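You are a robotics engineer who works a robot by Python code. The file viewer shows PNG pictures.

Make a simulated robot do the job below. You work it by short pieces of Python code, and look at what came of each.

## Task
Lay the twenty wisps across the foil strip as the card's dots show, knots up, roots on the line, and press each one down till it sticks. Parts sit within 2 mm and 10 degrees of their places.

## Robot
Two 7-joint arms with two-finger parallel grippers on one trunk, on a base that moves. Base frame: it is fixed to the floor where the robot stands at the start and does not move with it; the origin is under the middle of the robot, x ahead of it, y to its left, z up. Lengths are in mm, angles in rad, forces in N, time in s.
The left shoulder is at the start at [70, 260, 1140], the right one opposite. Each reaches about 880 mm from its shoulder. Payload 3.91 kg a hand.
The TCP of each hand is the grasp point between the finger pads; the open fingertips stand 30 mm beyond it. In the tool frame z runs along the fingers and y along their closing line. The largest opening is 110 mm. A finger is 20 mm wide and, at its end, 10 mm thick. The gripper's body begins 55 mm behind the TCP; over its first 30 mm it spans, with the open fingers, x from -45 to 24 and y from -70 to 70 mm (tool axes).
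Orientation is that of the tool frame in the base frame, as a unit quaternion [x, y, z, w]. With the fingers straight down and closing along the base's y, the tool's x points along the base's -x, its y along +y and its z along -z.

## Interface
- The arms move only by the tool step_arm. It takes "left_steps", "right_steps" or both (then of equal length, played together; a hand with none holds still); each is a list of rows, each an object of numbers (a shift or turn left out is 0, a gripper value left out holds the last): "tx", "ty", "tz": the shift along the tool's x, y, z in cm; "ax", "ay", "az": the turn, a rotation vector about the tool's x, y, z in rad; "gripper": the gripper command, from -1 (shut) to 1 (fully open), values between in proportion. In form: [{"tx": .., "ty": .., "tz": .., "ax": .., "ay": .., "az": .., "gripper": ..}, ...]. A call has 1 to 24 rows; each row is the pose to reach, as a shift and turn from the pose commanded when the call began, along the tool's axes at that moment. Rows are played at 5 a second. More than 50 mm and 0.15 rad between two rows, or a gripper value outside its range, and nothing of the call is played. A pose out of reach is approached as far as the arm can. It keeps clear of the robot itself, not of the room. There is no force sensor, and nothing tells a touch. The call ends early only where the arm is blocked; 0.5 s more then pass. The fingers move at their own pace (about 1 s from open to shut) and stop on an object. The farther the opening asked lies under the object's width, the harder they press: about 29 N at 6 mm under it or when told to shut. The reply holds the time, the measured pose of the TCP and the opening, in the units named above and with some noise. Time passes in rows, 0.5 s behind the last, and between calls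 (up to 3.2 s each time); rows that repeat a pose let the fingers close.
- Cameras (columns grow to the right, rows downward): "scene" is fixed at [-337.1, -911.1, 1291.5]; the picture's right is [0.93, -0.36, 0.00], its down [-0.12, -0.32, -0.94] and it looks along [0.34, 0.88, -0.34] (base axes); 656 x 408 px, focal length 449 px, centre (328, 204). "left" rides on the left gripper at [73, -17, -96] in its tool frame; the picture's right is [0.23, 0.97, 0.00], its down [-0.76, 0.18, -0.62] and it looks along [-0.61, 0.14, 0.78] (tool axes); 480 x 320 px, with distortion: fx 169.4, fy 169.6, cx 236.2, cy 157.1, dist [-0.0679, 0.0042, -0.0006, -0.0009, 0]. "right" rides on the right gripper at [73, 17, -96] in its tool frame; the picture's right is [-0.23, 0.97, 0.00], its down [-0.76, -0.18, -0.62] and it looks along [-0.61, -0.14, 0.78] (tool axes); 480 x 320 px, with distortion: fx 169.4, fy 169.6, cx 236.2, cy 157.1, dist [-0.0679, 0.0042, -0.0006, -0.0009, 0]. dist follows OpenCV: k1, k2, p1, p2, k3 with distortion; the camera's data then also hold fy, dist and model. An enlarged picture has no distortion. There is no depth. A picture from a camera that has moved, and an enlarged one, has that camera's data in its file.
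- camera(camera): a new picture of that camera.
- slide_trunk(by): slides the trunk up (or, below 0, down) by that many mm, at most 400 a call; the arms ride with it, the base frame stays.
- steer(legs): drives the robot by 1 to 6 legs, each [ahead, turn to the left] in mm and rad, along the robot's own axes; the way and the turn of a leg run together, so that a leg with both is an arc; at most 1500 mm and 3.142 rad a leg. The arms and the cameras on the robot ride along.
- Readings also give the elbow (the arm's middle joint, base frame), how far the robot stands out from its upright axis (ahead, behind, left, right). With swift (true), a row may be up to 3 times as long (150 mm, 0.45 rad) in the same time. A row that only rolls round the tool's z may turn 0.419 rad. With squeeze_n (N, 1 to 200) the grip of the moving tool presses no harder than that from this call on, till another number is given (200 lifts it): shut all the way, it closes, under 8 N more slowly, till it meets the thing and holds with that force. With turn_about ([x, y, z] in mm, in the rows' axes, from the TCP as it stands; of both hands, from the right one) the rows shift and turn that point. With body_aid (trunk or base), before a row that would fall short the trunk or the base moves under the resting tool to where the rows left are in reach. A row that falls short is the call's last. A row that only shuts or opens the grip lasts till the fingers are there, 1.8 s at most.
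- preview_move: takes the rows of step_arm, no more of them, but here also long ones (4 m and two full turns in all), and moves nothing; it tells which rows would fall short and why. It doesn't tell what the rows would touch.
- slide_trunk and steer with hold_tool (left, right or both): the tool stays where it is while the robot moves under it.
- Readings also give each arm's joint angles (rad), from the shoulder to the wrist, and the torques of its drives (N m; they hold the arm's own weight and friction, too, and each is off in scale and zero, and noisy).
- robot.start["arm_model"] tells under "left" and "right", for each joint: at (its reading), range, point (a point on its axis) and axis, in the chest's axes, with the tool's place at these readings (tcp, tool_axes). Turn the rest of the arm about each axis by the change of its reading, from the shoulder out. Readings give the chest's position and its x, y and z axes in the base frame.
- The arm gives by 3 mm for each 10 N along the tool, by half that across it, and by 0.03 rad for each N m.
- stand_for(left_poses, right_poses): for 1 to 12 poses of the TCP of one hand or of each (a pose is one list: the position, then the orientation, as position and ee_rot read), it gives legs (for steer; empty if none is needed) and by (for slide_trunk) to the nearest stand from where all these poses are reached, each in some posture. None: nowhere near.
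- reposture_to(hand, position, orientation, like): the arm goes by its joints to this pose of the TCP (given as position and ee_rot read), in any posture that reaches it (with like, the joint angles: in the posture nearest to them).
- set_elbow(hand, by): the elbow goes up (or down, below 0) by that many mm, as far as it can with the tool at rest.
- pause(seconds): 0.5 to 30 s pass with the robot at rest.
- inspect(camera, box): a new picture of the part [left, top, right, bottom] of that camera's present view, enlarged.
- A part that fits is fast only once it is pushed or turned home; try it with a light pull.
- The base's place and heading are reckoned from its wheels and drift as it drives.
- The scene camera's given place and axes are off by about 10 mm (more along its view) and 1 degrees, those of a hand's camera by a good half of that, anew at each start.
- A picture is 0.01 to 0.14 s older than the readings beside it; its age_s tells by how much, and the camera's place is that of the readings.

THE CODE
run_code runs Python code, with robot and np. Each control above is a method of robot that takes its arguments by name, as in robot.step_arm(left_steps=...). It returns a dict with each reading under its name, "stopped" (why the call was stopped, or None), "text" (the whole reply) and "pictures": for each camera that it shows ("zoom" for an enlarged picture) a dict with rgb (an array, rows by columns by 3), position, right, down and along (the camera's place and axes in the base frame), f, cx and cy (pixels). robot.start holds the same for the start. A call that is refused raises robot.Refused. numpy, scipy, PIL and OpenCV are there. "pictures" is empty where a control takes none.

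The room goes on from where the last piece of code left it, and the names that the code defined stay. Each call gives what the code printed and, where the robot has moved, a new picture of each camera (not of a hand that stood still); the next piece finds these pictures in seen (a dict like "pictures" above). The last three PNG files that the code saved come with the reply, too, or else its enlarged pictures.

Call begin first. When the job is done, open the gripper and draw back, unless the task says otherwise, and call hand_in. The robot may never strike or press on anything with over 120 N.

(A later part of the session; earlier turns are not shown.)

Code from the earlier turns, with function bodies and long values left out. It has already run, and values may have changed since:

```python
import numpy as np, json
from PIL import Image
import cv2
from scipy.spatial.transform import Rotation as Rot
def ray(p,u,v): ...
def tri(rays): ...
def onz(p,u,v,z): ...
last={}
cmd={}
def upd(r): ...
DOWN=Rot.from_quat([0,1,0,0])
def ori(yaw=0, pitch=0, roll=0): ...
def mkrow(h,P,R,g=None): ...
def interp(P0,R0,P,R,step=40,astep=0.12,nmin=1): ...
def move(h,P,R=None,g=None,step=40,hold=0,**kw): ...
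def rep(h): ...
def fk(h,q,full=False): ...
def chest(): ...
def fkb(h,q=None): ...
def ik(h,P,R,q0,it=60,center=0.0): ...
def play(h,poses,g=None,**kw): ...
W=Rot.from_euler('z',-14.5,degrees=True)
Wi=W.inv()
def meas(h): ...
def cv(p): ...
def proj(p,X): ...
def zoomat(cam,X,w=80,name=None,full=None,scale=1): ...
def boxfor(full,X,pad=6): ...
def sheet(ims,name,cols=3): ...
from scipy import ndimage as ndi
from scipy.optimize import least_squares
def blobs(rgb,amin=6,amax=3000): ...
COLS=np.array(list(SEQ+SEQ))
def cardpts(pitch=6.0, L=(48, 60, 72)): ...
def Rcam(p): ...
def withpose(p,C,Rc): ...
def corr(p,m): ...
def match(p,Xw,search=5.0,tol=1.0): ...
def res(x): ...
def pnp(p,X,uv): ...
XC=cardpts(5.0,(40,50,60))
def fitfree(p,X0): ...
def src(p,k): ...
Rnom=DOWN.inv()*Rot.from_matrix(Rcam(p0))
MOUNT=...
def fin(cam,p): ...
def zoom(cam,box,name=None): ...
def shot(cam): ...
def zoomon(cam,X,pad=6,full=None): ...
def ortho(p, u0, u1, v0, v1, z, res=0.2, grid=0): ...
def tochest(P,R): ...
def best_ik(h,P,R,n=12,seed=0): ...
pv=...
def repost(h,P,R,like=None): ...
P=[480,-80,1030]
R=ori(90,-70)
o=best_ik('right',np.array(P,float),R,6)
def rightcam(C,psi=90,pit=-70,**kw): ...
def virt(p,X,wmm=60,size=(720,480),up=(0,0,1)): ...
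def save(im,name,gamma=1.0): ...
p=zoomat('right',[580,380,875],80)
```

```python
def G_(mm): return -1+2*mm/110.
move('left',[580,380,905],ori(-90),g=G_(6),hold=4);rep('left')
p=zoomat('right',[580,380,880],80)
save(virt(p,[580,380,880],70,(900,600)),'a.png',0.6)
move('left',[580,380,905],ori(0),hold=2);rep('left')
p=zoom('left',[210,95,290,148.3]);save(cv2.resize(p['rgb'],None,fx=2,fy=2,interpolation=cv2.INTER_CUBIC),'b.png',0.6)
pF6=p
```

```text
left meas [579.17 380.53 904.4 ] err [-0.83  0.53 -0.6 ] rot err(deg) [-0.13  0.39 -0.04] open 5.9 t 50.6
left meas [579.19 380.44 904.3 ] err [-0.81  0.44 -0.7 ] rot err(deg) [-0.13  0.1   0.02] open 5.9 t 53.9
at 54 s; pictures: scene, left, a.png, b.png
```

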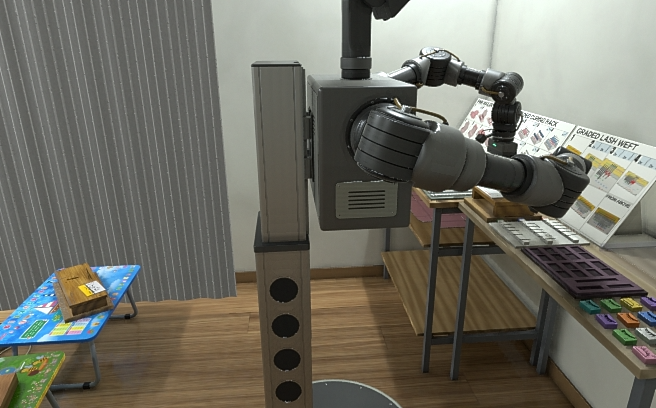

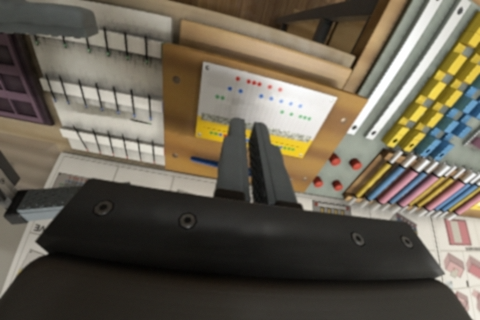

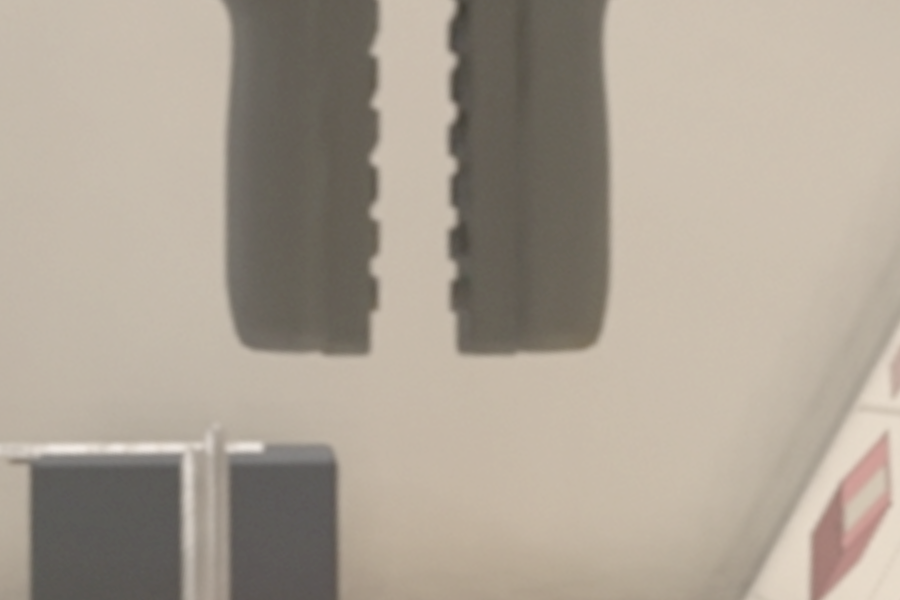

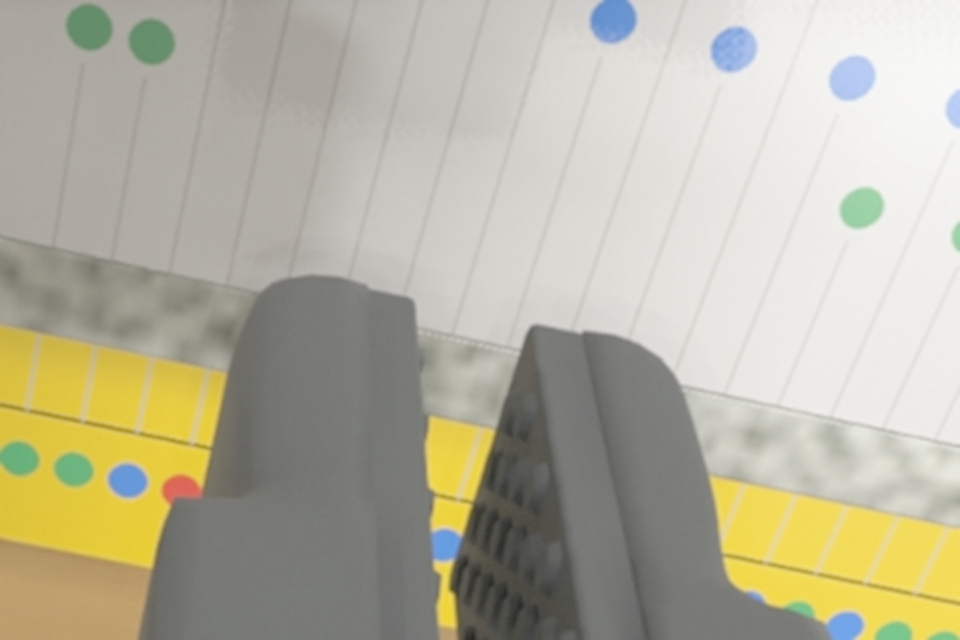

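```python
p=zoomat('right',[540,380,980],160)
save(virt(p,[550,380,970],260,(900,700)),'a.png',0.6)
FP={}
for o in(40,100):
    move('left',cmd['left'][0],g=G_(o),hold=5);f=shot('left')
    P,R=meas('left')
    FP[o]=[zoomat('left',P+R.apply([10,s*o/2,30]),80,full=f) for s in(-1,1)];FP[o].append(last['left_opening'])
sheet([(255*(q['rgb']/255.)**0.6).astype(np.uint8) for o in FP for q in FP[o][:2]],'b.png',2)
print([FP[o][2] for o in FP])
```

```text
[40.0, 100.2]
at 58 s; pictures: scene, left, a.png, b.png
```

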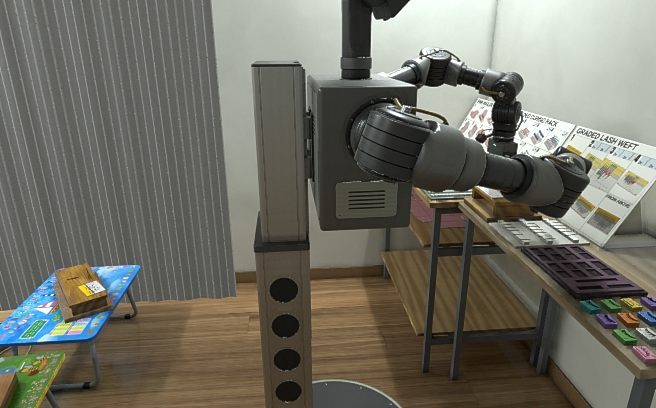

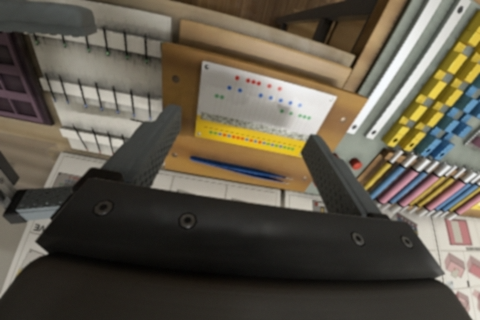

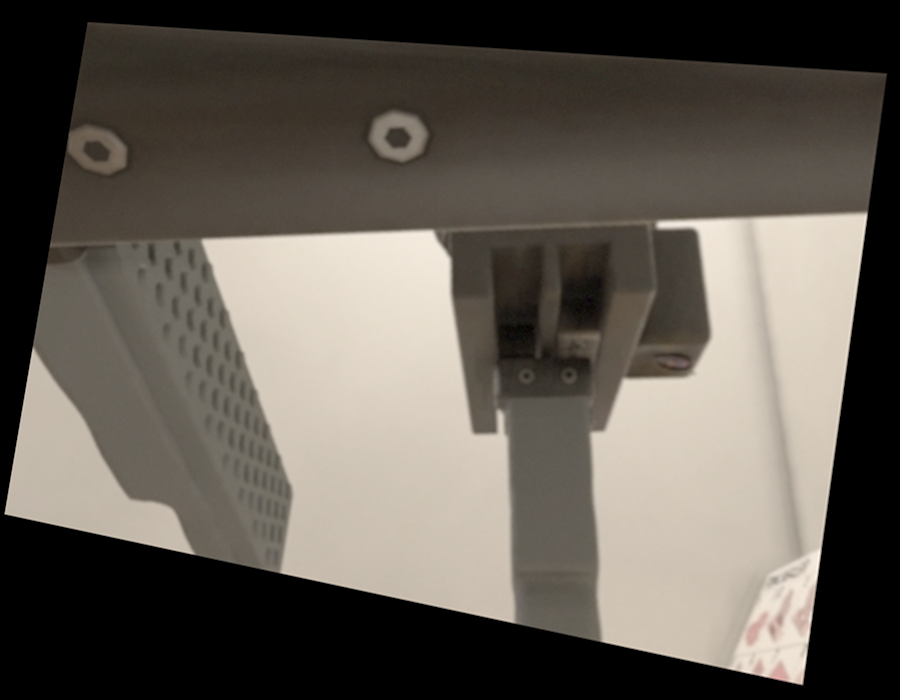

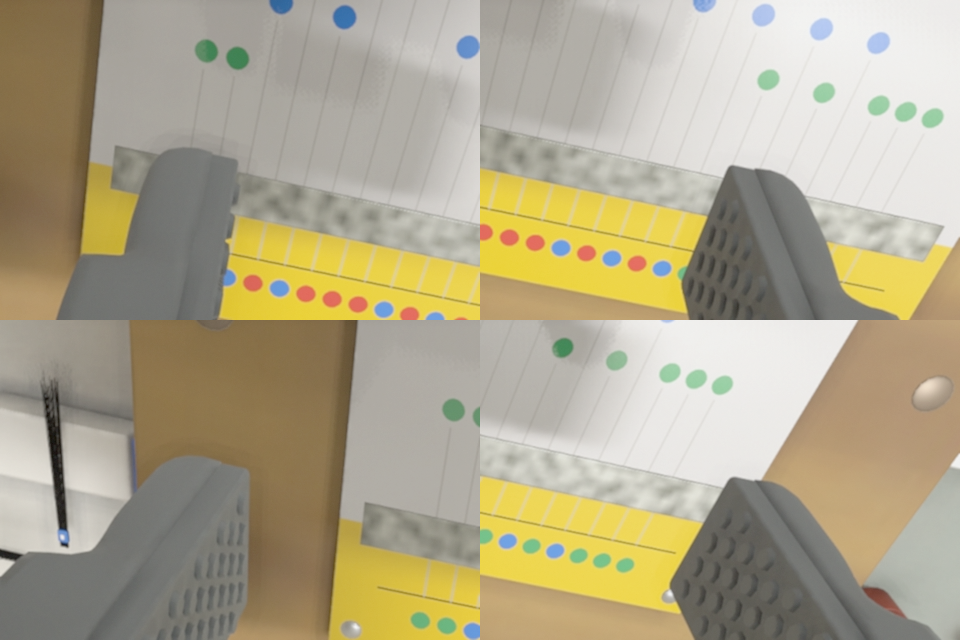

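```python
def tooloff(m=None):
    m=MOUNT['left'] if m is None else m
    return np.array([73,-17,-96.])+Rnom.apply(m[:3]),(Rnom*Rot.from_rotvec(m[3:6])).as_matrix()
def intool(p,m=None):
    C,Rc=tooloff(m);return withpose(p,C,Rc)
obs=[(pF6,414/2,299/2,-5.9/2),(pF6,532/2,324/2,5.9/2),(FP[40][0],238,158,-20),(FP[40][1],731-480,165,20),(FP[100][0],249,469-320,-50.1),(FP[100][1],731-480,477-320,50.1)]
def rr(x):
    return np.concatenate([proj(intool(p),[x[0],y+np.sign(y)*x[3]+x[1],x[2]])[0]-[u,v] for p,u,v,y in obs])
s=least_squares(rr,[9,0,30,0.5]);print(s.x,s.fun)
def rr2(x):
    return np.concatenate([proj(intool(p),np.array([x[0]+x[4]*y,y+np.sign(y)*x[3]+x[1],x[2]+x[5]*y]))[0]-[u,v] for p,u,v,y in obs])
s=least_squares(rr2,[9,0,30,0.5,0,0]);print(s.x,np.degrees(s.x[4:]),s.fun)
for k in (0,1):
    p=FP[100][1] if k else FP[40][1];print(onz(intool(p),*((671-480,587-320) if k else (682-480,283)),s.x[2]))
```

```text
[ 9.97  0.21 30.01  1.  ] [-0.24 -0.24  0.43 -0.38 -0.05  1.82 -0.51 -0.95 -0.32  1.33  0.74 -1.83]
[ 9.96  0.22 30.    1.   -0.   -0.  ] [-0.25 -0.11] [-0.17 -0.26  0.47 -0.18  0.14  1.15 -0.64 -0.13 -0.04 -0.54  0.25 -0.05]
[-9.52 21.24 30.  ]
[-9.95 51.82 30.  ]
at 58 s; pictures: none, as the robot has not moved
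```

```python
rightcam([570,40,875],pit=-62);rightcam([570,35,815],pit=-62,hold=2);rep('right')
f=shot('right')
p=zoomat('right',[555,135,776],80,full=f);save(virt(p,[555,135,776],50,(1000,600)),'a.png',0.7)
p=zoomat('right',[555,200,776],80,full=f);save(virt(p,[555,200,776],60,(1000,600)),'b.png',0.7)
p=zoomat('right',[623,150,776],80,full=f);save(virt(p,[623,150,776],60,(1000,600)),'c.png',0.7)
```

```text
right meas [586.35 153.09 834.4 ] err [-0.65 -0.95  0.01] rot err(deg) [ 0.13 -0.03  0.07] open 110.1 t 60.1
at 60 s; pictures: scene, right, a.png, b.png, c.png
```

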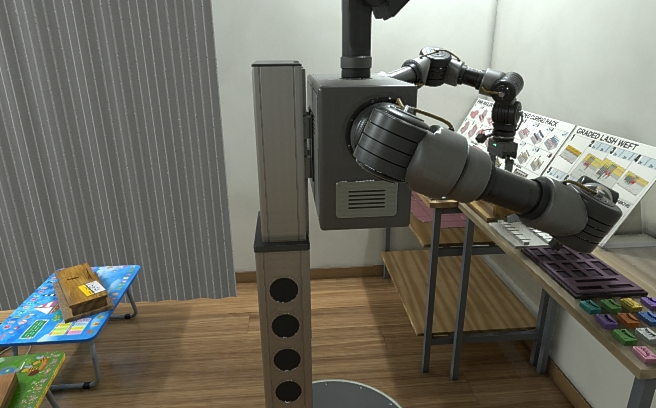

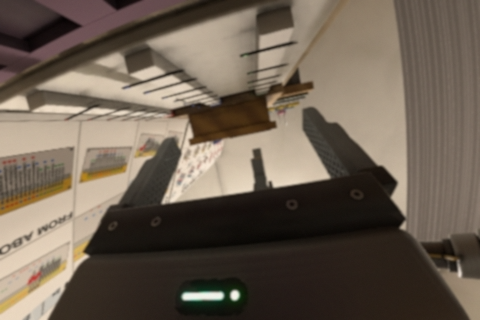

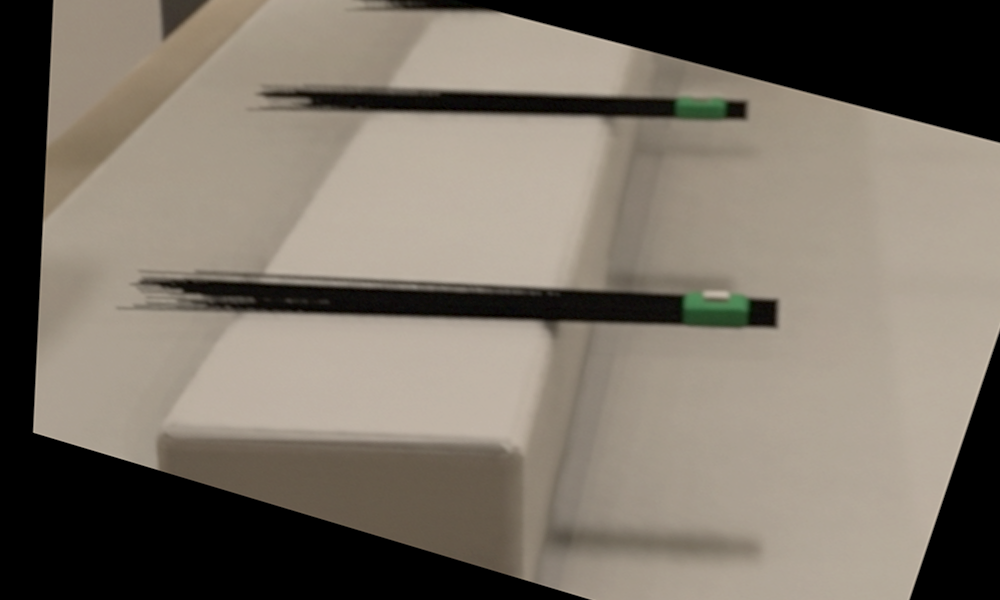

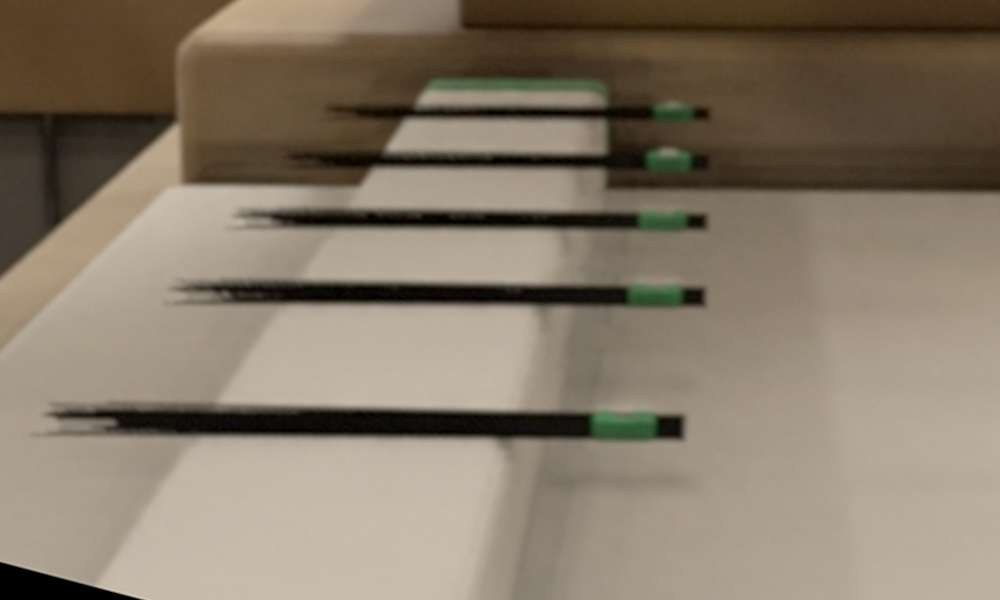

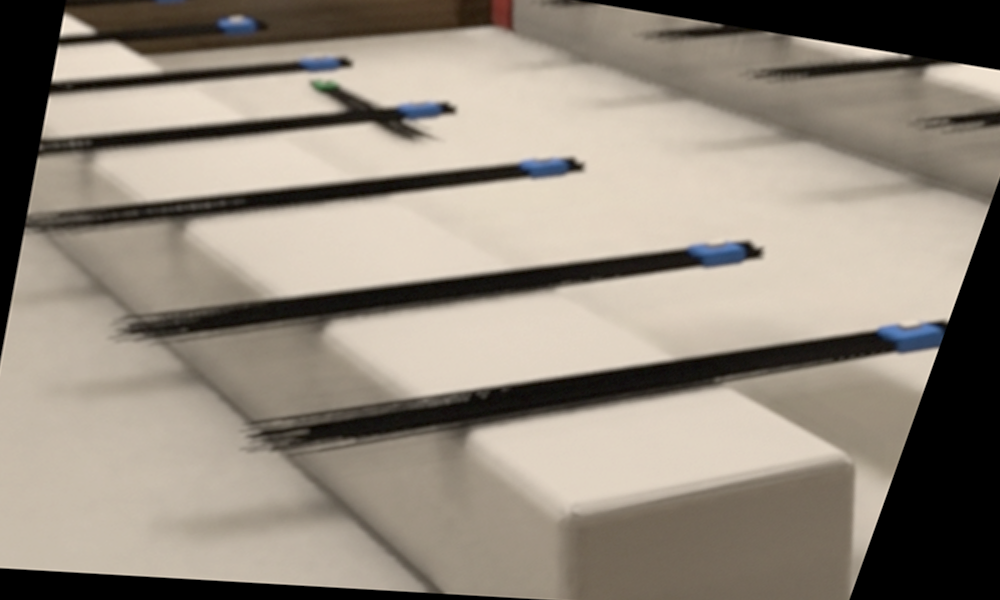

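```python
CO=np.array([611.26,399.79,834.2]);CR=Rot.from_euler('z',-0.55,degrees=True)
XW=CR.apply(XC)+CO
def tocard(X):return CR.inv().apply(np.array(X)-CO)
def fromcard(X):return CR.apply(np.array(X,float))+CO
def goodmatch(p):
    idx,uv=match(p,XW,4.0,0.8)
    if len(idx)<8:return idx,uv
    bl=blobs(p['rgb']);ar=np.array([[b[3] for b in bl if b[1]==u and b[2]==v][0] for u,v in uv])
    e=[abs(np.linalg.det(proj(p,[XW[i]+[1,0,0],XW[i]+[0,1,0]])-proj(p,XW[i]))) for i in idx]
    ra=ar/np.array(e);ok=np.ones(len(idx),bool)
    for c in'RGB':
        for t in(0,1):
            m=(COLS[idx]==c)&((idx>=20)==t)
            if m.any():ok[m]=ra[m]>0.8*np.median(ra[m])
    return idx[ok&(ra>3)],uv[ok&(ra>3)]
def locate(p=None,verbose=False):
    if p is None:p=zoomon('left',XW,5)
    idx,uv=goodmatch(p)
    q,m,f_=pnp(p,XW[idx],uv)
    e=np.linalg.norm(f_.reshape(-1,2),axis=1);ok=e<max(0.35,2.5*np.median(e))
    q,m,f_=pnp(p,XW[idx[ok]],uv[ok])
    C,Rc=tooloff();R=Rot.from_matrix(Rcam(q)@Rc.T);P=q['position']-R.apply(C)
    q['tool']=(P,R);q['tip']=P+R.apply([0,0.2,30]);q['n']=int(ok.sum());q['rms']=float(f_.std())
    q['ang']=np.degrees((R*(CR*DOWN).inv()).as_rotvec())
    if verbose:
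        Pc,Rc_=cmd['left'];Pm,Rm=meas('left');Rn=Rot.from_matrix(Rcam(p)@Rc.T);Pn=p['position']-Rn.apply(C)
        print('tip(card)',tocard(q['tip']),'ang',q['ang'],'n',q['n'],'rms %.2f'%q['rms'],'| -cmd',q['tip']-Pc-Rc_.apply([0,0.2,30]),'-meas',q['tip']-Pm-Rm.apply([0,0.2,30]),'-pic',q['tip']-Pn-Rn.apply([0,0.2,30]))
    return q
rightcam([590,35,850],pit=-62)
R0=CR*DOWN
move('left',[590,400,880],R0,g=G_(8),hold=4);q=locate(verbose=True);q=locate(verbose=True)
for d in[(0,0,-5),(0,0,-3),(0,0,-1),(0,0,-1),(0,0,-.5),(0,0,.5),(0,0,.5),(0,0,.5),(0,.5,0),(0,.5,0),(0,-.5,0),(0,-.5,0),(.5,0,0),(.5,0,0),(-.5,0,0),(-.5,0,0)]:
    move('left',cmd['left'][0]+d,hold=1);print(d,end=' ');q=locate(verbose=True)
save(q,'a.png')
```

```text
tip(card) [-23.12   1.09  15.27] ang [ 0.01 -0.08 -0.06] n 26 rms 0.06 | -cmd [-1.85  0.9  -0.53] -meas [1.6  0.27 0.47] -pic [ 1.08  0.1  -0.33]
tip(card) [-23.12   1.09  15.28] ang [ 0.   -0.08 -0.06] n 26 rms 0.06 | -cmd [-1.85  0.9  -0.52] -meas [1.6  0.27 0.47] -pic [ 1.08  0.1  -0.33]
(0, 0, -5) tip(card) [-22.85   1.76  11.23] ang [ 0.01 -0.07 -0.03] n 26 rms 0.07 | -cmd [-1.57  1.57  0.43] -meas [0.96 0.91 1.53] -pic [0.05 0.95 0.74]
(0, 0, -3) tip(card) [-22.18   2.08   8.15] ang [-0.01 -0.04 -0.04] n 27 rms 0.08 | -cmd [-0.91  1.88  0.35] -meas [0.13 0.62 0.15] -pic [ 0.29 -0.06 -0.35]
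(0, 0, -1) tip(card) [-22.24   2.01   7.63] ang [-0.02 -0.07 -0.04] n 27 rms 0.08 | -cmd [-0.96  1.81  0.83] -meas [0.26 1.02 2.33] -pic [-0.73  0.95  0.15]
(0, 0, -1) tip(card) [-22.02   2.13   6.87] ang [-0.   -0.07 -0.04] n 27 rms 0.08 | -cmd [-0.74  1.93  1.07] -meas [0.22 0.96 1.77] -pic [-0.85  0.97 -0.44]
(0, 0, -0.5) tip(card) [-21.66   1.47   5.17] ang [-0.   -0.08 -0.05] n 26 rms 0.07 | -cmd [-0.39  1.27 -0.13] -meas [ 1.27  1.2  -0.24] -pic [ 0.22  0.12 -0.62]
(0, 0, 0.5) tip(card) [-21.68   2.     5.89] ang [-0.   -0.06 -0.02] n 27 rms 0.07 | -cmd [-0.4   1.8   0.09] -meas [-0.27  0.82  0.59] -pic [0.29 1.14 0.48]
(0, 0, 0.5) tip(card) [-21.57   1.22   6.54] ang [-0.   -0.07 -0.04] n 24 rms 0.03 | -cmd [-0.29  1.02  0.24] -meas [-0.19  0.14  1.23] -pic [0.39 0.46 1.14]
(0, 0, 0.5) tip(card) [-22.39   1.43   7.55] ang [-0.01 -0.07 -0.04] n 26 rms 0.06 | -cmd [-1.11  1.24  0.75] -meas [-0.72 -0.18 -0.76] -pic [-1.17  0.56 -2.19]
(0, 0.5, 0) tip(card) [-21.58   1.44   7.43] ang [-0.   -0.1  -0.04] n 25 rms 0.05 | -cmd [-0.31  0.73  0.63] -meas [-0.41  1.96  1.93] -pic [ 0.5   0.6  -0.68]
(0, 0.5, 0) tip(card) [-21.3    1.64   7.21] ang [ 0.   -0.09 -0.07] n 26 rms 0.06 | -cmd [-0.03  0.43  0.41] -meas [0.32 0.82 0.61] -pic [ 1.01 -0.04 -0.23]
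(0, -0.5, 0) tip(card) [-21.2    2.57   6.92] ang [-0.01 -0.09 -0.05] n 27 rms 0.07 | -cmd [0.08 1.86 0.12] -meas [0.46 1.66 0.42] -pic [ 1.16  0.77 -0.42]
(0, -0.5, 0) tip(card) [-22.13   1.74   7.56] ang [-0.03 -0.04 -0.05] n 27 rms 0.08 | -cmd [-0.86  1.54  0.76] -meas [ 0.66 -0.   -0.14] -pic [ 0.63  0.44 -1.04]
(0.5, 0, 0) tip(card) [-21.43   2.02   7.73] ang [-0.02 -0.08 -0.03] n 27 rms 0.08 | -cmd [-0.65  1.81  0.93] -meas [-0.79  0.64  1.23] -pic [0.   0.18 0.51]
(0.5, 0, 0) tip(card) [-20.99   1.92   7.43] ang [ 0.01 -0.09 -0.04] n 25 rms 0.06 | -cmd [-0.71  1.71  0.63] -meas [-0.28  0.66  1.13] -pic [0.55 0.19 0.33]
(-0.5, 0, 0) tip(card) [-20.95   1.85   7.43] ang [ 0.01 -0.1  -0.05] n 25 rms 0.06 | -cmd [-0.17  1.64  0.63] -meas [-0.24  0.58  1.03] -pic [0.58 0.13 0.33]
(-0.5, 0, 0) tip(card) [-20.94   1.87   7.45] ang [ 0.01 -0.09 -0.04] n 25 rms 0.06 | -cmd [0.34 1.66 0.65] -meas [-0.33  0.58  1.05] -pic [0.49 0.12 0.34]
at 71 s; pictures: scene, right, left, a.png
```

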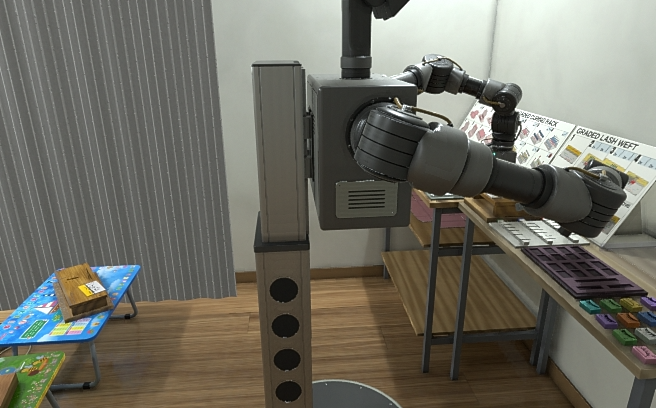

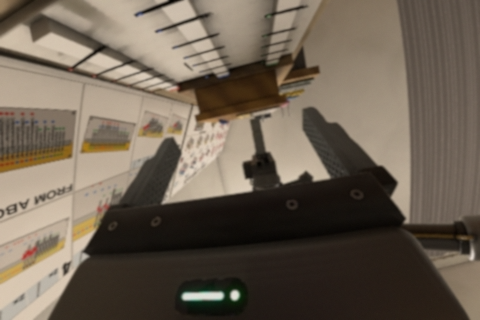

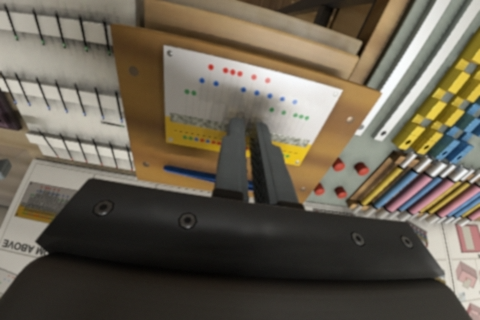

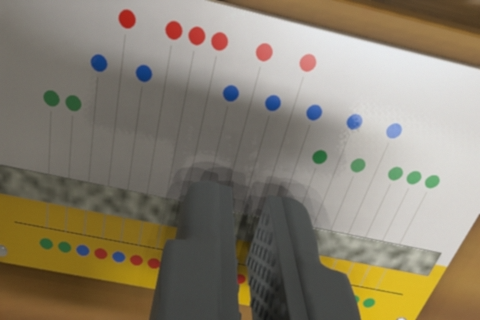

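```python
for i in range(3):
    upd(robot.pause(seconds=0.5));print('pause',end=' ');q=locate(verbose=True)
for i in range(3):
    upd(robot.step_arm(left_steps=[{'tx':0}]));print('null ',end=' ');q=locate(verbose=True)
for o in(2,8,2,8):
    upd(robot.step_arm(left_steps=[{'gripper':G_(o)}]));print('grip ',last['left_opening'],last['time_s'],end=' ');q=locate(verbose=True)
for k in range(8):
    move('left',cmd['left'][0]+[0,0.2,0]);print('v+.2',end=' ');q=locate(verbose=True)
for k in range(8):
    move('left',cmd['left'][0]+[0,0,-0.2]);print('z-.2',end=' ');q=locate(verbose=True)
```

```text
pause tip(card) [-20.95   1.87   7.45] ang [ 0.   -0.07 -0.04] n 26 rms 0.08 | -cmd [0.33 1.66 0.65] -meas [-0.34  0.58  1.05] -pic [0.47 0.12 0.34]
pause tip(card) [-20.95   1.87   7.44] ang [ 0.   -0.08 -0.04] n 26 rms 0.08 | -cmd [0.32 1.66 0.64] -meas [-0.34  0.58  1.04] -pic [0.48 0.12 0.34]
pause tip(card) [-20.96   1.87   7.43] ang [ 0.01 -0.1  -0.04] n 25 rms 0.06 | -cmd [0.32 1.66 0.63] -meas [-0.25  0.6   1.03] -pic [0.48 0.13 0.33]
null  tip(card) [-20.95   1.86   7.45] ang [-0.   -0.07 -0.04] n 26 rms 0.08 | -cmd [0.33 1.66 0.65] -meas [-0.34  0.58  1.04] -pic [0.48 0.12 0.34]
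null  tip(card) [-20.95   1.87   7.44] ang [ 0.   -0.08 -0.04] n 26 rms 0.08 | -cmd [0.32 1.66 0.64] -meas [-0.34  0.58  1.04] -pic [0.48 0.13 0.34]
null  tip(card) [-20.95   1.86   7.45] ang [ 0.   -0.08 -0.04] n 26 rms 0.08 | -cmd [0.32 1.65 0.65] -meas [-0.34  0.58  1.05] -pic [0.48 0.12 0.34]
grip  0.1 73.9 tip(card) [-21.9    1.04   7.25] ang [-0.01 -0.06 -0.04] n 29 rms 0.08 | -cmd [-0.64  0.84  0.45] -meas [1.57 1.43 0.94] -pic [-0.97  0.93  1.12]
grip  8.0 74.7 tip(card) [-21.49   1.53   7.75] ang [-0.03 -0.05 -0.04] n 25 rms 0.07 | -cmd [-0.22  1.33  0.95] -meas [0.54 1.14 1.64] -pic [0.34 0.26 0.64]
grip  0.0 75.3 tip(card) [-21.27   1.74   7.32] ang [-0.04 -0.02 -0.04] n 30 rms 0.09 | -cmd [0.01 1.54 0.52] -meas [0.6  1.2  1.62] -pic [0.33 0.32 0.54]
grip  7.9 75.9 tip(card) [-21.06   1.87   7.02] ang [-0.05 -0.04 -0.05] n 26 rms 0.07 | -cmd [0.22 1.67 0.22] -meas [0.51 2.08 0.62] -pic [1.06 0.21 1.23]
v+.2 tip(card) [-21.07   1.86   7.03] ang [-0.03 -0.05 -0.04] n 26 rms 0.07 | -cmd [0.2  1.45 0.23] -meas [0.56 2.18 0.63] -pic [1.15 0.21 1.23]
v+.2 tip(card) [-21.34   1.83   7.14] ang [-0.06 -0.01 -0.06] n 27 rms 0.09 | -cmd [-0.06  1.23  0.34] -meas [ 1.3   1.49 -0.56] -pic [ 0.72  0.95 -0.78]
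v+.2 tip(card) [-21.87   2.05   7.84] ang [-0.05 -0.05 -0.05] n 27 rms 0.06 | -cmd [-0.59  1.25  1.04] -meas [0.61 1.56 0.14] -pic [ 0.01  1.03 -0.09]
v+.2 tip(card) [-21.72   2.24   7.63] ang [-0.05 -0.02 -0.04] n 27 rms 0.08 | -cmd [-0.44  1.24  0.83] -meas [0.78 1.65 0.02] -pic [ 0.19  1.14 -0.09]
v+.2 tip(card) [-21.74   2.19   7.58] ang [-0.04 -0.01 -0.04] n 27 rms 0.07 | -cmd [-0.46  0.99  0.78] -meas [0.73 1.71 0.08] -pic [ 0.16  1.19 -0.13]
v+.2 tip(card) [-21.73   2.18   7.58] ang [-0.05 -0.03 -0.05] n 27 rms 0.06 | -cmd [-0.45  0.78  0.78] -meas [0.67 1.57 0.08] -pic [ 0.07  1.05 -0.04]
v+.2 tip(card) [-21.52   2.33   7.27] ang [-0.05 -0.02 -0.05] n 27 rms 0.08 | -cmd [-0.24  0.73  0.47] -meas [0.78 1.7  0.07] -pic [ 0.2   1.19 -0.14]
v+.2 tip(card) [-21.41   2.74   7.59] ang [-0.04 -0.02 -0.07] n 27 rms 0.06 | -cmd [-0.12  0.94  0.79] -meas [0.89 0.97 0.29] -pic [ 0.35  0.28 -0.15]
z-.2 tip(card) [-22.17   2.67   7.8 ] ang [-0.03 -0.04 -0.03] n 26 rms 0.06 | -cmd [-0.88  0.88  1.2 ] -meas [0.66 1.25 0.49] -pic [ 0.46 -0.43  0.56]
z-.2 tip(card) [-21.94   2.88   7.54] ang [-0.06 -0.04 -0.04] n 26 rms 0.06 | -cmd [-0.65  1.08  1.14] -meas [0.65 1.18 0.54] -pic [ 0.35 -0.4   0.72]
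z-.2 tip(card) [-21.97   2.83   7.52] ang [-0.04 -0.03 -0.04] n 26 rms 0.07 | -cmd [-0.69  1.03  1.32] -meas [0.52 1.11 0.61] -pic [ 0.3  -0.45  0.68]
z-.2 tip(card) [-21.77   3.     7.26] ang [-0.05 -0.01 -0.05] n 26 rms 0.06 | -cmd [-0.48  1.2   1.26] -meas [0.12 0.81 0.75] -pic [0.05 0.11 0.09]
z-.2 tip(card) [-21.57   3.14   7.02] ang [-0.05 -0.02 -0.05] n 26 rms 0.06 | -cmd [-0.28  1.33  1.22] -meas [0.15 0.8  0.71] -pic [0.09 0.1  0.16]
z-.2 tip(card) [-21.41   3.27   6.74] ang [-0.05 -0.01 -0.05] n 26 rms 0.06 | -cmd [-0.12  1.46  1.14] -meas [0.22 0.9  0.63] -pic [0.19 0.13 0.08]
z-.2 tip(card) [-21.41   3.23   6.77] ang [-0.04 -0.02 -0.05] n 26 rms 0.06 | -cmd [-0.12  1.42  1.37] -meas [0.21 0.86 0.67] -pic [0.16 0.17 0.02]
z-.2 tip(card) [-21.34   3.32   5.91] ang [-0.04 -0.02 -0.03] n 26 rms 0.06 | -cmd [-0.05  1.52  0.71] -meas [0.34 0.76 1.1 ] -pic [-0.34  1.57  0.86]
at 82 s; pictures: scene, 258_zoom.png, 261_zoom.png, 264_zoom.png
```

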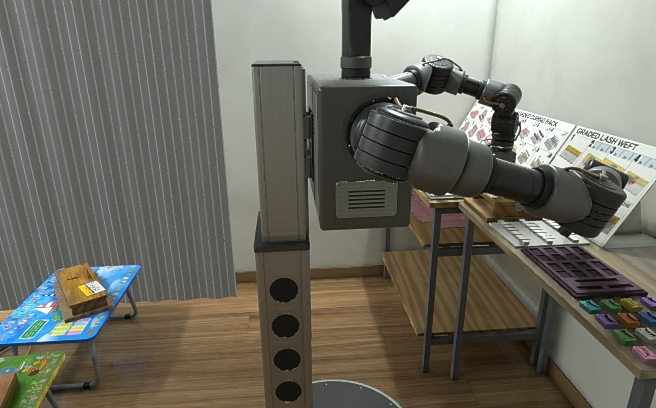

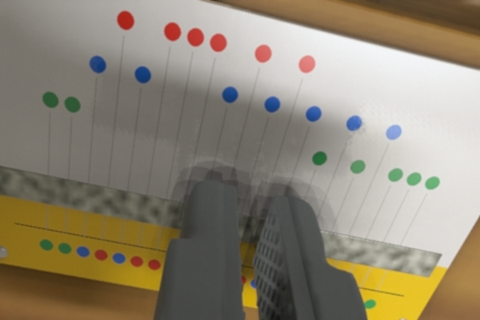

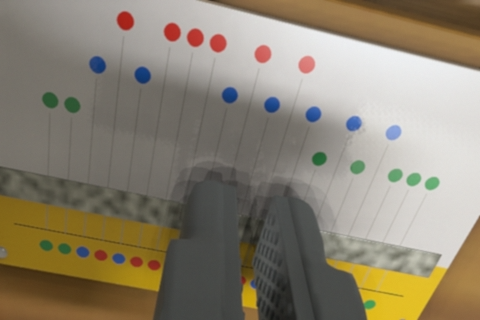

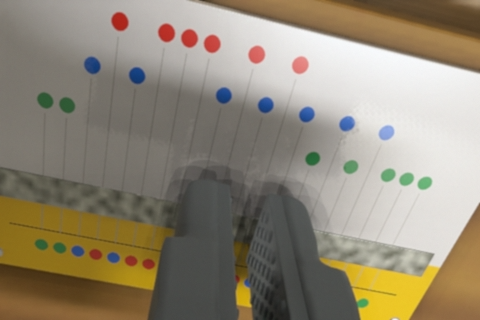

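```python
move('left',cmd['left'][0]+[0,0,15])
def grip(o,n=1,**kw):
    r=upd(robot.step_arm(left_steps=[{'gripper':float(G_(o))}]*n,**kw));return r
for o in(4,3,2.7,2.4,1.5):
    grip(8);t=last['time_s'];r=grip(o);print(o,last['left_opening'],round(last['time_s']-t,1))
for o in(2.4,0):
    grip(8);t=last['time_s'];r=grip(o,squeeze_n=3);print('sq3',o,last['left_opening'],round(last['time_s']-t,1))
print(r['text'])
r=grip(8);print(last['left_opening'])
```

```text
4 3.8 0.8
3 3.2 1.0
2.7 2.8 1.2
2.4 2.9 1.0
1.5 0.0 0.9
sq3 2.4 2.1 0.8
sq3 0 0.0 0.5
time_s: 93.1
left_position: [671.3, 241.5, 884.6]
left_ee_rot: [0.132, 0.991, 0.0, -0.002]
left_opening: 0.0
left_joint angles: [1.873, 0.672, -2.168, 1.367, -1.222, 0.312, 2.232]
left_joint torques: [23.85, -3.02, 7.6, -1.44, -0.07, 0.01, -0.16]
left_elbow: [478.0, 370.1, 1213.5]
right_position: [626.5, -3.7, 869.7]
right_ee_rot: [-0.525, 0.677, 0.316, 0.408]
right_opening: 110.1
right_joint angles: [1.241, 0.049, -1.374, 1.038, -0.691, 0.309, 0.925]
right_joint torques: [24.87, -2.55, 6.27, 4.33, 1.66, 0.44, -0.18]
right_elbow: [358.0, -343.5, 1024.0]
left joints allow a turn about the tool's z of: [5.411, -0.873]
trunk travel left (down, up): [-651.0, 289.0]
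robot x, y, heading: [-2.8, 3.8, -0.251]
stands out: [677.0, 284.0, 558.0, 325.0]
chest position: [0.4, -0.7, 1139.2]
chest axes: [[0.9694, -0.2454, -0.0002], [0.2454, 0.9694, -0.0001], [0.0002, 0.0001, 1.0]]
8.0
at 94 s; pictures: scene, left
```

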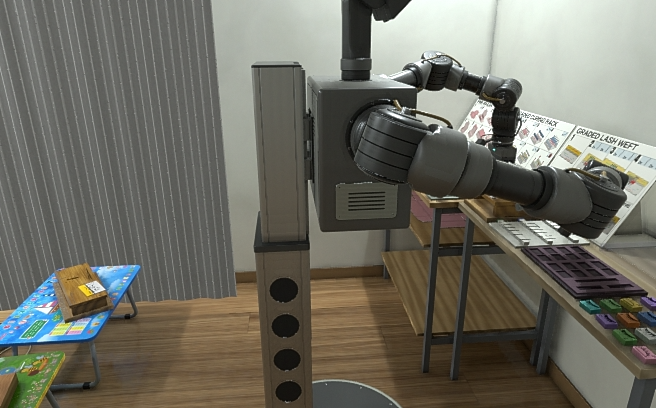

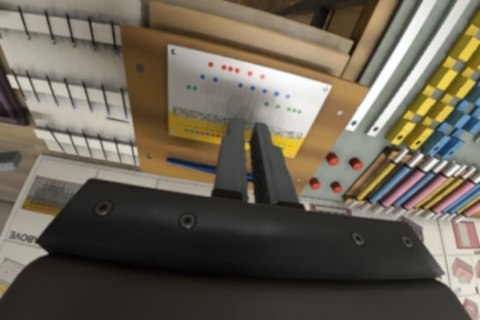

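```python
OFF=np.array([-0.4,1.3,0.7])
def tipto(h,X,R,**kw): return move(h,np.array(X,float)-R.apply([0,0.2,30]),R,**kw)
for z in(4,1.5,0.5,-0.5,-1.5,-2.5,4):
    tipto('left',fromcard([-35,0,z])-OFF,R0,hold=1);print(z,end=' ');q=locate(verbose=True);print('     ',last['left_joint torques'])
```

```text
4 tip(card) [-35.63   1.18   2.73] ang [-0.2   0.2  -0.03] n 26 rms 0.06 | -cmd [-1.02  2.49 -0.57] -meas [1.13 1.84 1.03] -pic [-0.03  1.35 -1.27]
      [23.75, -2.65, 7.55, -1.41, -0.13, 0.09, -0.17]
1.5 tip(card) [-35.32   0.91   1.62] ang [-0.21  0.21 -0.02] n 26 rms 0.06 | -cmd [-0.72  2.21  0.82] -meas [0.86 0.17 2.12] -pic [ 0.44  0.48 -0.15]
      [23.24, -3.12, 7.58, -1.45, 0.01, -0.05, -0.18]
0.5 tip(card) [-34.81   0.93   0.82] ang [-0.2   0.17 -0.02] n 25 rms 0.05 | -cmd [-0.2   2.23  1.02] -meas [0.96 0.19 1.52] -pic [ 0.54  0.42 -0.66]
      [22.68, -2.67, 7.17, -1.08, -0.05, 0.05, -0.17]
-0.5 tip(card) [-34.71   0.97  -0.03] ang [-0.19  0.2  -0.01] n 26 rms 0.05 | -cmd [-0.1   2.26  1.17] -meas [-0.16  0.94  0.97] -pic [ 0.82 -0.23  0.67]
      [23.01, -2.61, 6.97, -0.93, -0.01, -0.05, -0.13]
-1.5 tip(card) [-34.73   0.95  -0.03] ang [-0.19  0.19 -0.03] n 26 rms 0.05 | -cmd [-0.12  2.25  2.17] -meas [-0.07  0.95  0.97] -pic [ 0.81 -0.26  0.72]
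      [21.47, -2.21, 6.98, -1.03, 0.16, -0.07, -0.17]
-2.5 tip(card) [-34.72   0.91  -0.04] ang [-0.14  0.1   0.01] n 25 rms 0.04 | -cmd [-0.11  2.21  3.16] -meas [-0.08  1.12  0.96] -pic [-0.37  0.14  0.15]
      [20.7, -3.52, 6.84, 0.14, 0.29, 0.18, -0.12]
4 tip(card) [-34.99  -0.49   3.92] ang [-0.21  0.2  -0.06] n 25 rms 0.05 | -cmd [-0.4   0.81  0.62] -meas [ 0.29  0.61 -0.38] -pic [ 0.57 -0.28 -0.44]
      [23.98, -2.32, 7.45, -1.02, -0.09, -0.03, -0.12]
at 98 s; pictures: scene, left, 297_zoom.png, 300_zoom.png, 303_zoom.png
```

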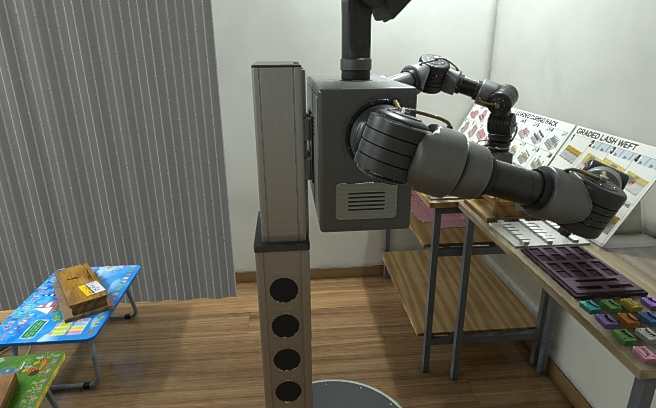

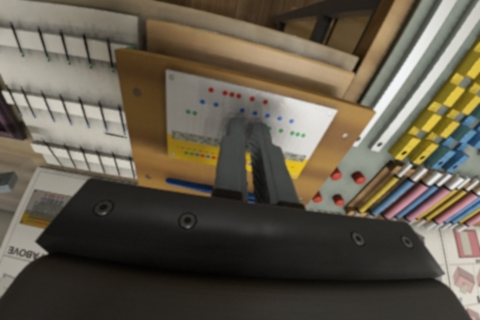

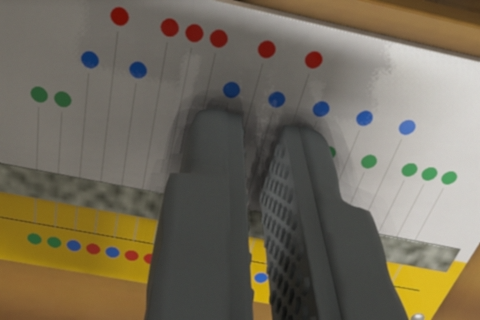

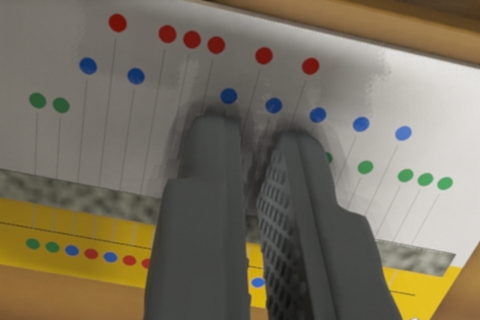

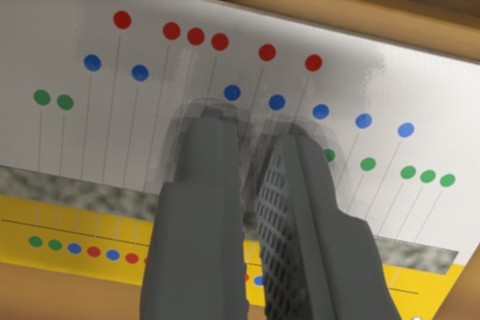

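```python
LEN=dict(G=30.,B=40.,R=50.)
def plane_img(p,O,ex,ey,x0,x1,y0,y1,res=0.1):
    xs=np.arange(x0,x1,res);ys=np.arange(y0,y1,res);Xg,Yg=np.meshgrid(xs,ys)
    uv=proj(p,O+Xg.reshape(-1,1)*ex+Yg.reshape(-1,1)*ey).astype(np.float32)
    im=cv2.remap(p['rgb'],uv[:,0].reshape(Xg.shape),uv[:,1].reshape(Xg.shape),cv2.INTER_CUBIC,borderValue=(255,0,255))
    return im,xs,ys
def colscore(im,c):
    f=cv2.GaussianBlur(im.astype(np.float32),(0,0),1.0)+10
    R_,G_c,B_=f[...,0],f[...,1],f[...,2]
    return {'R':np.log(R_/np.maximum(G_c,B_))-0.45,'G':np.log(G_c/np.maximum(R_,B_))-0.13,'B':np.log(B_/R_)-0.25}[c]
def findwisp(p,root,yaw,c,z,sr=4.0,show=None,half=2.6):
    # root: guess (u,v); yaw: heading tip->root in deg; z: plane of the wisp's top
    L=LEN[c];root=np.array([root[0],root[1],z],float)
    for it in range(3):
        ex=np.array([np.cos(np.radians(yaw)),np.sin(np.radians(yaw)),0]);ey=np.array([ex[1],-ex[0],0])
        im,xs,ys=plane_img(p,root,ex,ey,-L-6,8,-8,8)
        s=colscore(im,c)>0
        s=ndi.binary_fill_holes(ndi.binary_closing(s,iterations=3))
        lab,n=ndi.label(s);best=None
        for k in range(1,n+1):
            yy,xx=np.nonzero(lab==k)
            if 150<len(xx)<1500:
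                kx,ky=xs[xx].mean(),ys[yy].mean();d=np.hypot(kx+2.75,ky)
                if d<(sr if it==0 else 2) and(best is None or d<best[0]):best=(d,kx,ky,len(xx))
        if best is None:
            if show is not None:show.append(im)
            return None
        _,kx,ky,ka=best
        g=im.astype(float).mean(2);pts=[]
        a,b=0.0,ky
        for xm in np.arange(kx-3,-L+6+kx+2.75,-1.0):
            j=int(round((xm-xs[0])/0.1));pr=g[:,max(j-4,0):j+5].mean(1);yc=b+a*(xm-kx)
            w=np.abs(ys-yc)<half
            lo=pr[w].min();hi=np.percentile(pr[np.abs(ys-yc)<half+0.6],85)
            if hi-lo<12 or lo>0.55*hi:continue
            lb,_=ndi.label(pr<lo+0.45*(hi-lo));k=lb[np.where(w)[0][pr[w].argmin()]]
            wd=(lb==k).sum()*0.1
            if 1.0<wd<3.9:
                pts.append((xm,ys[lb==k].mean(),wd))
                if len(pts)>=3:
                    P_=np.array(pts);a=((P_[:,0]-kx)*(P_[:,1]-ky)).sum()/(((P_[:,0]-kx)**2).sum()+10)
        if len(pts)<5:
            if show is not None:show.append(im)
            return None
        P_=np.array(pts);ok=np.ones(len(P_),bool)
        for _ in range(3):
            co=np.polyfit(np.r_[P_[ok,0],kx,kx],np.r_[P_[ok,1],ky,ky],1);e=np.abs(np.polyval(co,P_[:,0])-P_[:,1]);ok=e<max(0.15,2.5*np.median(e))
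        rx=kx+2.75;root=root+ex*rx+ey*np.polyval(co,rx);yaw=yaw-np.degrees(np.arctan(co[0]))
    if show is not None:
        im=(255*(im/255.)**0.7).astype(np.uint8)
        for x in(0,-L):cv2.line(im,(int((x-xs[0])/0.1),50),(int((x-xs[0])/0.1),110),(255,0,255),1)
        cv2.line(im,(0,80),(40,80),(255,0,255),1);cv2.line(im,(im.shape[1]-60,80),(im.shape[1],80),(255,0,255),1)
        show.append(im)
    return dict(root=root,yaw=yaw,n=int(ok.sum()),knot=ka,c=c,w=P_[ok,2])
def toolpose(p):
    C,Rc=tooloff();R=Rot.from_matrix(Rcam(p)@Rc.T);return p['position']-R.apply(C),R
ZR=775.6
tipto('left',[575,400,870],ori(0))
tipto('left',[560,219,870],ori(0),g=G_(30))
tipto('left',[558,219,790],ori(0),hold=1)
rightcam([570,15,815],pit=-62)
p=zoomon('left',np.array([[535,200,ZR],[572,240,ZR],[535,240,ZR],[572,200,ZR]]),3)
sh=[];w=findwisp(p,[568.5,219.4],0,'G',ZR+0.8,show=sh);print(w)
save(cv2.resize(p['rgb'],None,fx=2,fy=2),'a.png');sheet(sh,'b.png',1)
f=shot('right');pr=zoomat('right',[555,219,780],80,full=f);save(virt(pr,[555,219,782],60,(1000,600)),'c.png',0.7)
```

```text
{'root': array([569.65, 219.21, 776.4 ]), 'yaw': np.float64(-0.45613185296512565), 'n': 19, 'knot': 952, 'c': 'G', 'w': array([2.3, 2.3, 2.4, 2.5, 2.5, 2.5, 2.7, 2.7, 2.7, 2.9, 2.9, 2.9, 3. , 3.1, 3.1, 3.1, 3.3, 3.3, 3.3])}
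at 102 s; pictures: scene, right, left, a.png, b.png, c.png
```

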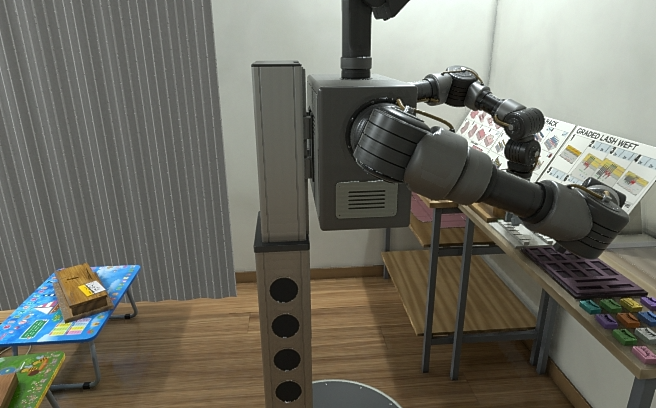

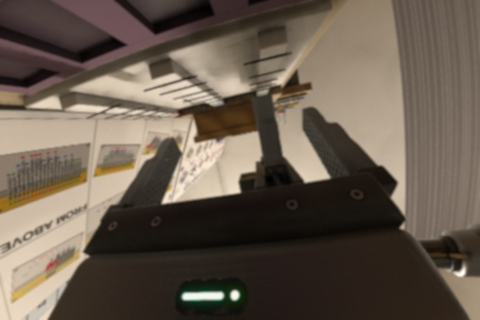

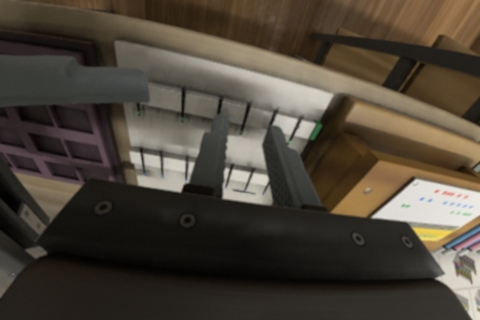

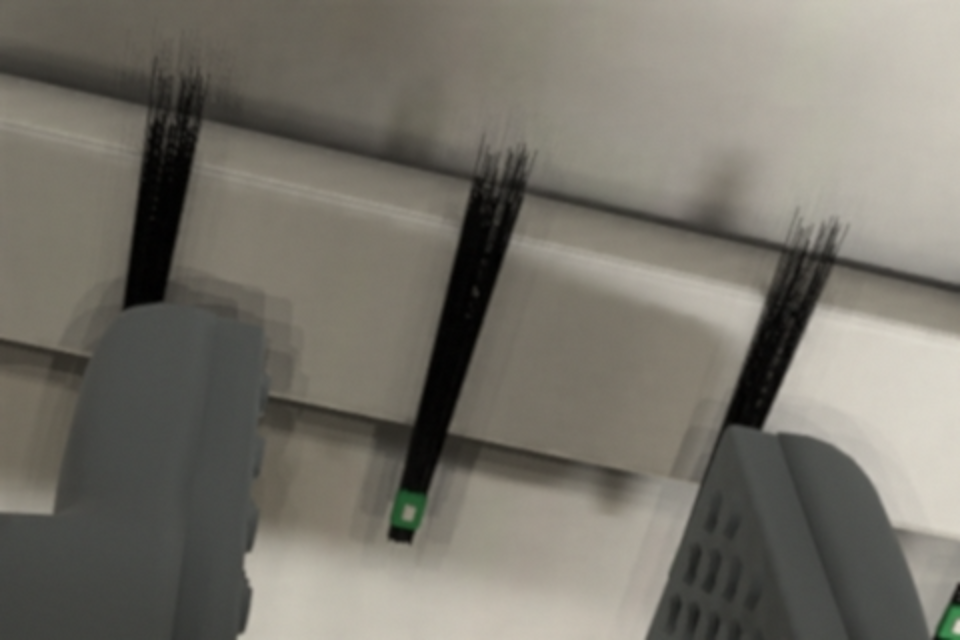

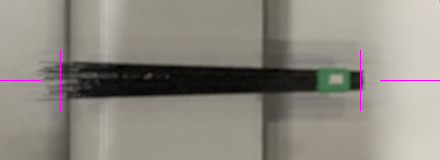

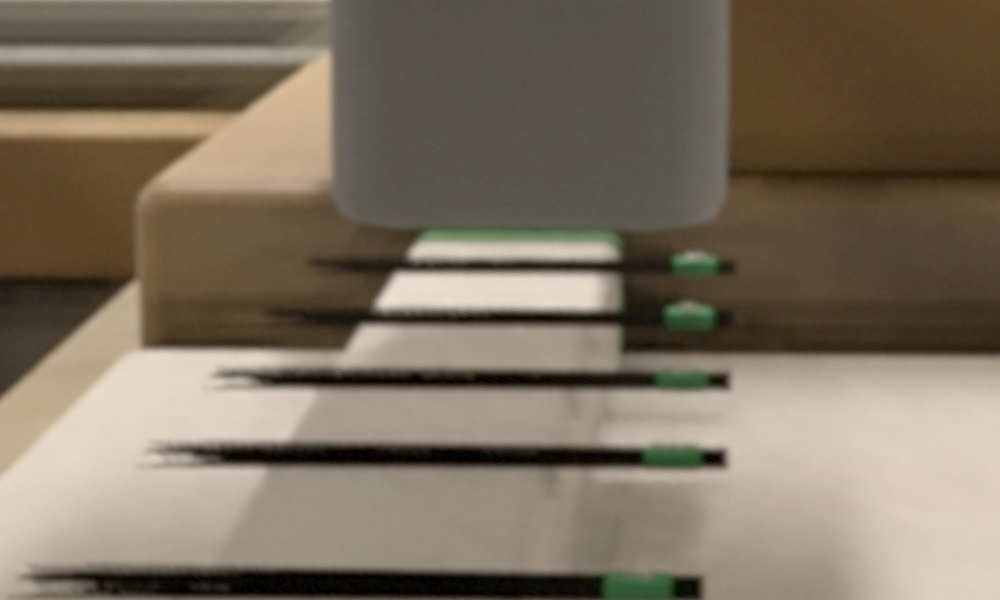

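```python
LEN=dict(G=32.,B=42.,R=52.)
def tipof(PR):return PR[0]+PR[1].apply([0,0.2,30])
Pp,Rp=toolpose(p);d=tipof((Pp,Rp))-tipof(cmd['left']);print('pic-cmd',d,'meas-cmd',tipof(meas('left'))-tipof(cmd['left']))
ex=np.array([np.cos(np.radians(w['yaw'])),np.sin(np.radians(w['yaw'])),0])
T=w['root']-9*ex-d*[1,1,0];Rg=ori(w['yaw'])
tipto('left',[T[0],T[1],ZR+6],Rg,g=G_(10),hold=3,squeeze_n=200)
def wview(w,pad=3):
    ex=np.array([np.cos(np.radians(w['yaw'])),np.sin(np.radians(w['yaw'])),0]);ey=np.array([-ex[1],ex[0],0])
    return zoomon('left',np.array([w['root']+a*ex+b*ey for a in(4,-LEN[w['c']]-4) for b in(-8,8)]),pad)
def inhand(p,w,zt):
    P,R=toolpose(p);return R.inv().apply(w['root']-P)
ims=[];f=shot('right')
for z in(2,1,0,-1,-2):
    tipto('left',[T[0],T[1],ZR+z],Rg,hold=1)
    p=wview(w);print(z,'pic tip',tipof(toolpose(p)),'meas',tipof(meas('left')),last['left_joint torques'])
    pr=zoomat('right',[555,219,780],80,full=f);v=virt(pr,[555,219,778],50,(700,250));ims.append((255*(v['rgb']/255.)**0.6).astype(np.uint8))
sheet(ims,'b.png',1);save(cv2.resize(p['rgb'],None,fx=2,fy=2),'a.png',0.7)
```

```text
pic-cmd [-0.12  1.77  0.89] meas-cmd [0.11 0.65 0.7 ]
2 pic tip [561.21 218.98 779.1 ] meas [559.7  217.69 777.9 ] [23.79, -0.73, 7.22, -0.57, 0.01, -0.06, -0.16]
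1 pic tip [561.14 218.99 779.07] meas [559.66 217.67 777.9 ] [23.68, -0.41, 6.68, 0.32, -0.01, 0.04, -0.16]
0 pic tip [561.22 218.96 779.02] meas [559.66 217.67 777.9 ] [23.05, -0.76, 7.11, 0.05, 0.11, -0.02, -0.12]
-1 pic tip [560.7  218.68 779.04] meas [559.72 217.68 777.9 ] [21.7, -0.79, 5.76, 0.65, 0.33, -0.15, -0.17]
-2 pic tip [561.38 218.42 778.97] meas [559.68 217.66 777.9 ] [19.72, -0.38, 5.72, 0.7, 0.12, 0.38, -0.22]
at 106 s; pictures: scene, left, b.png, a.png
```

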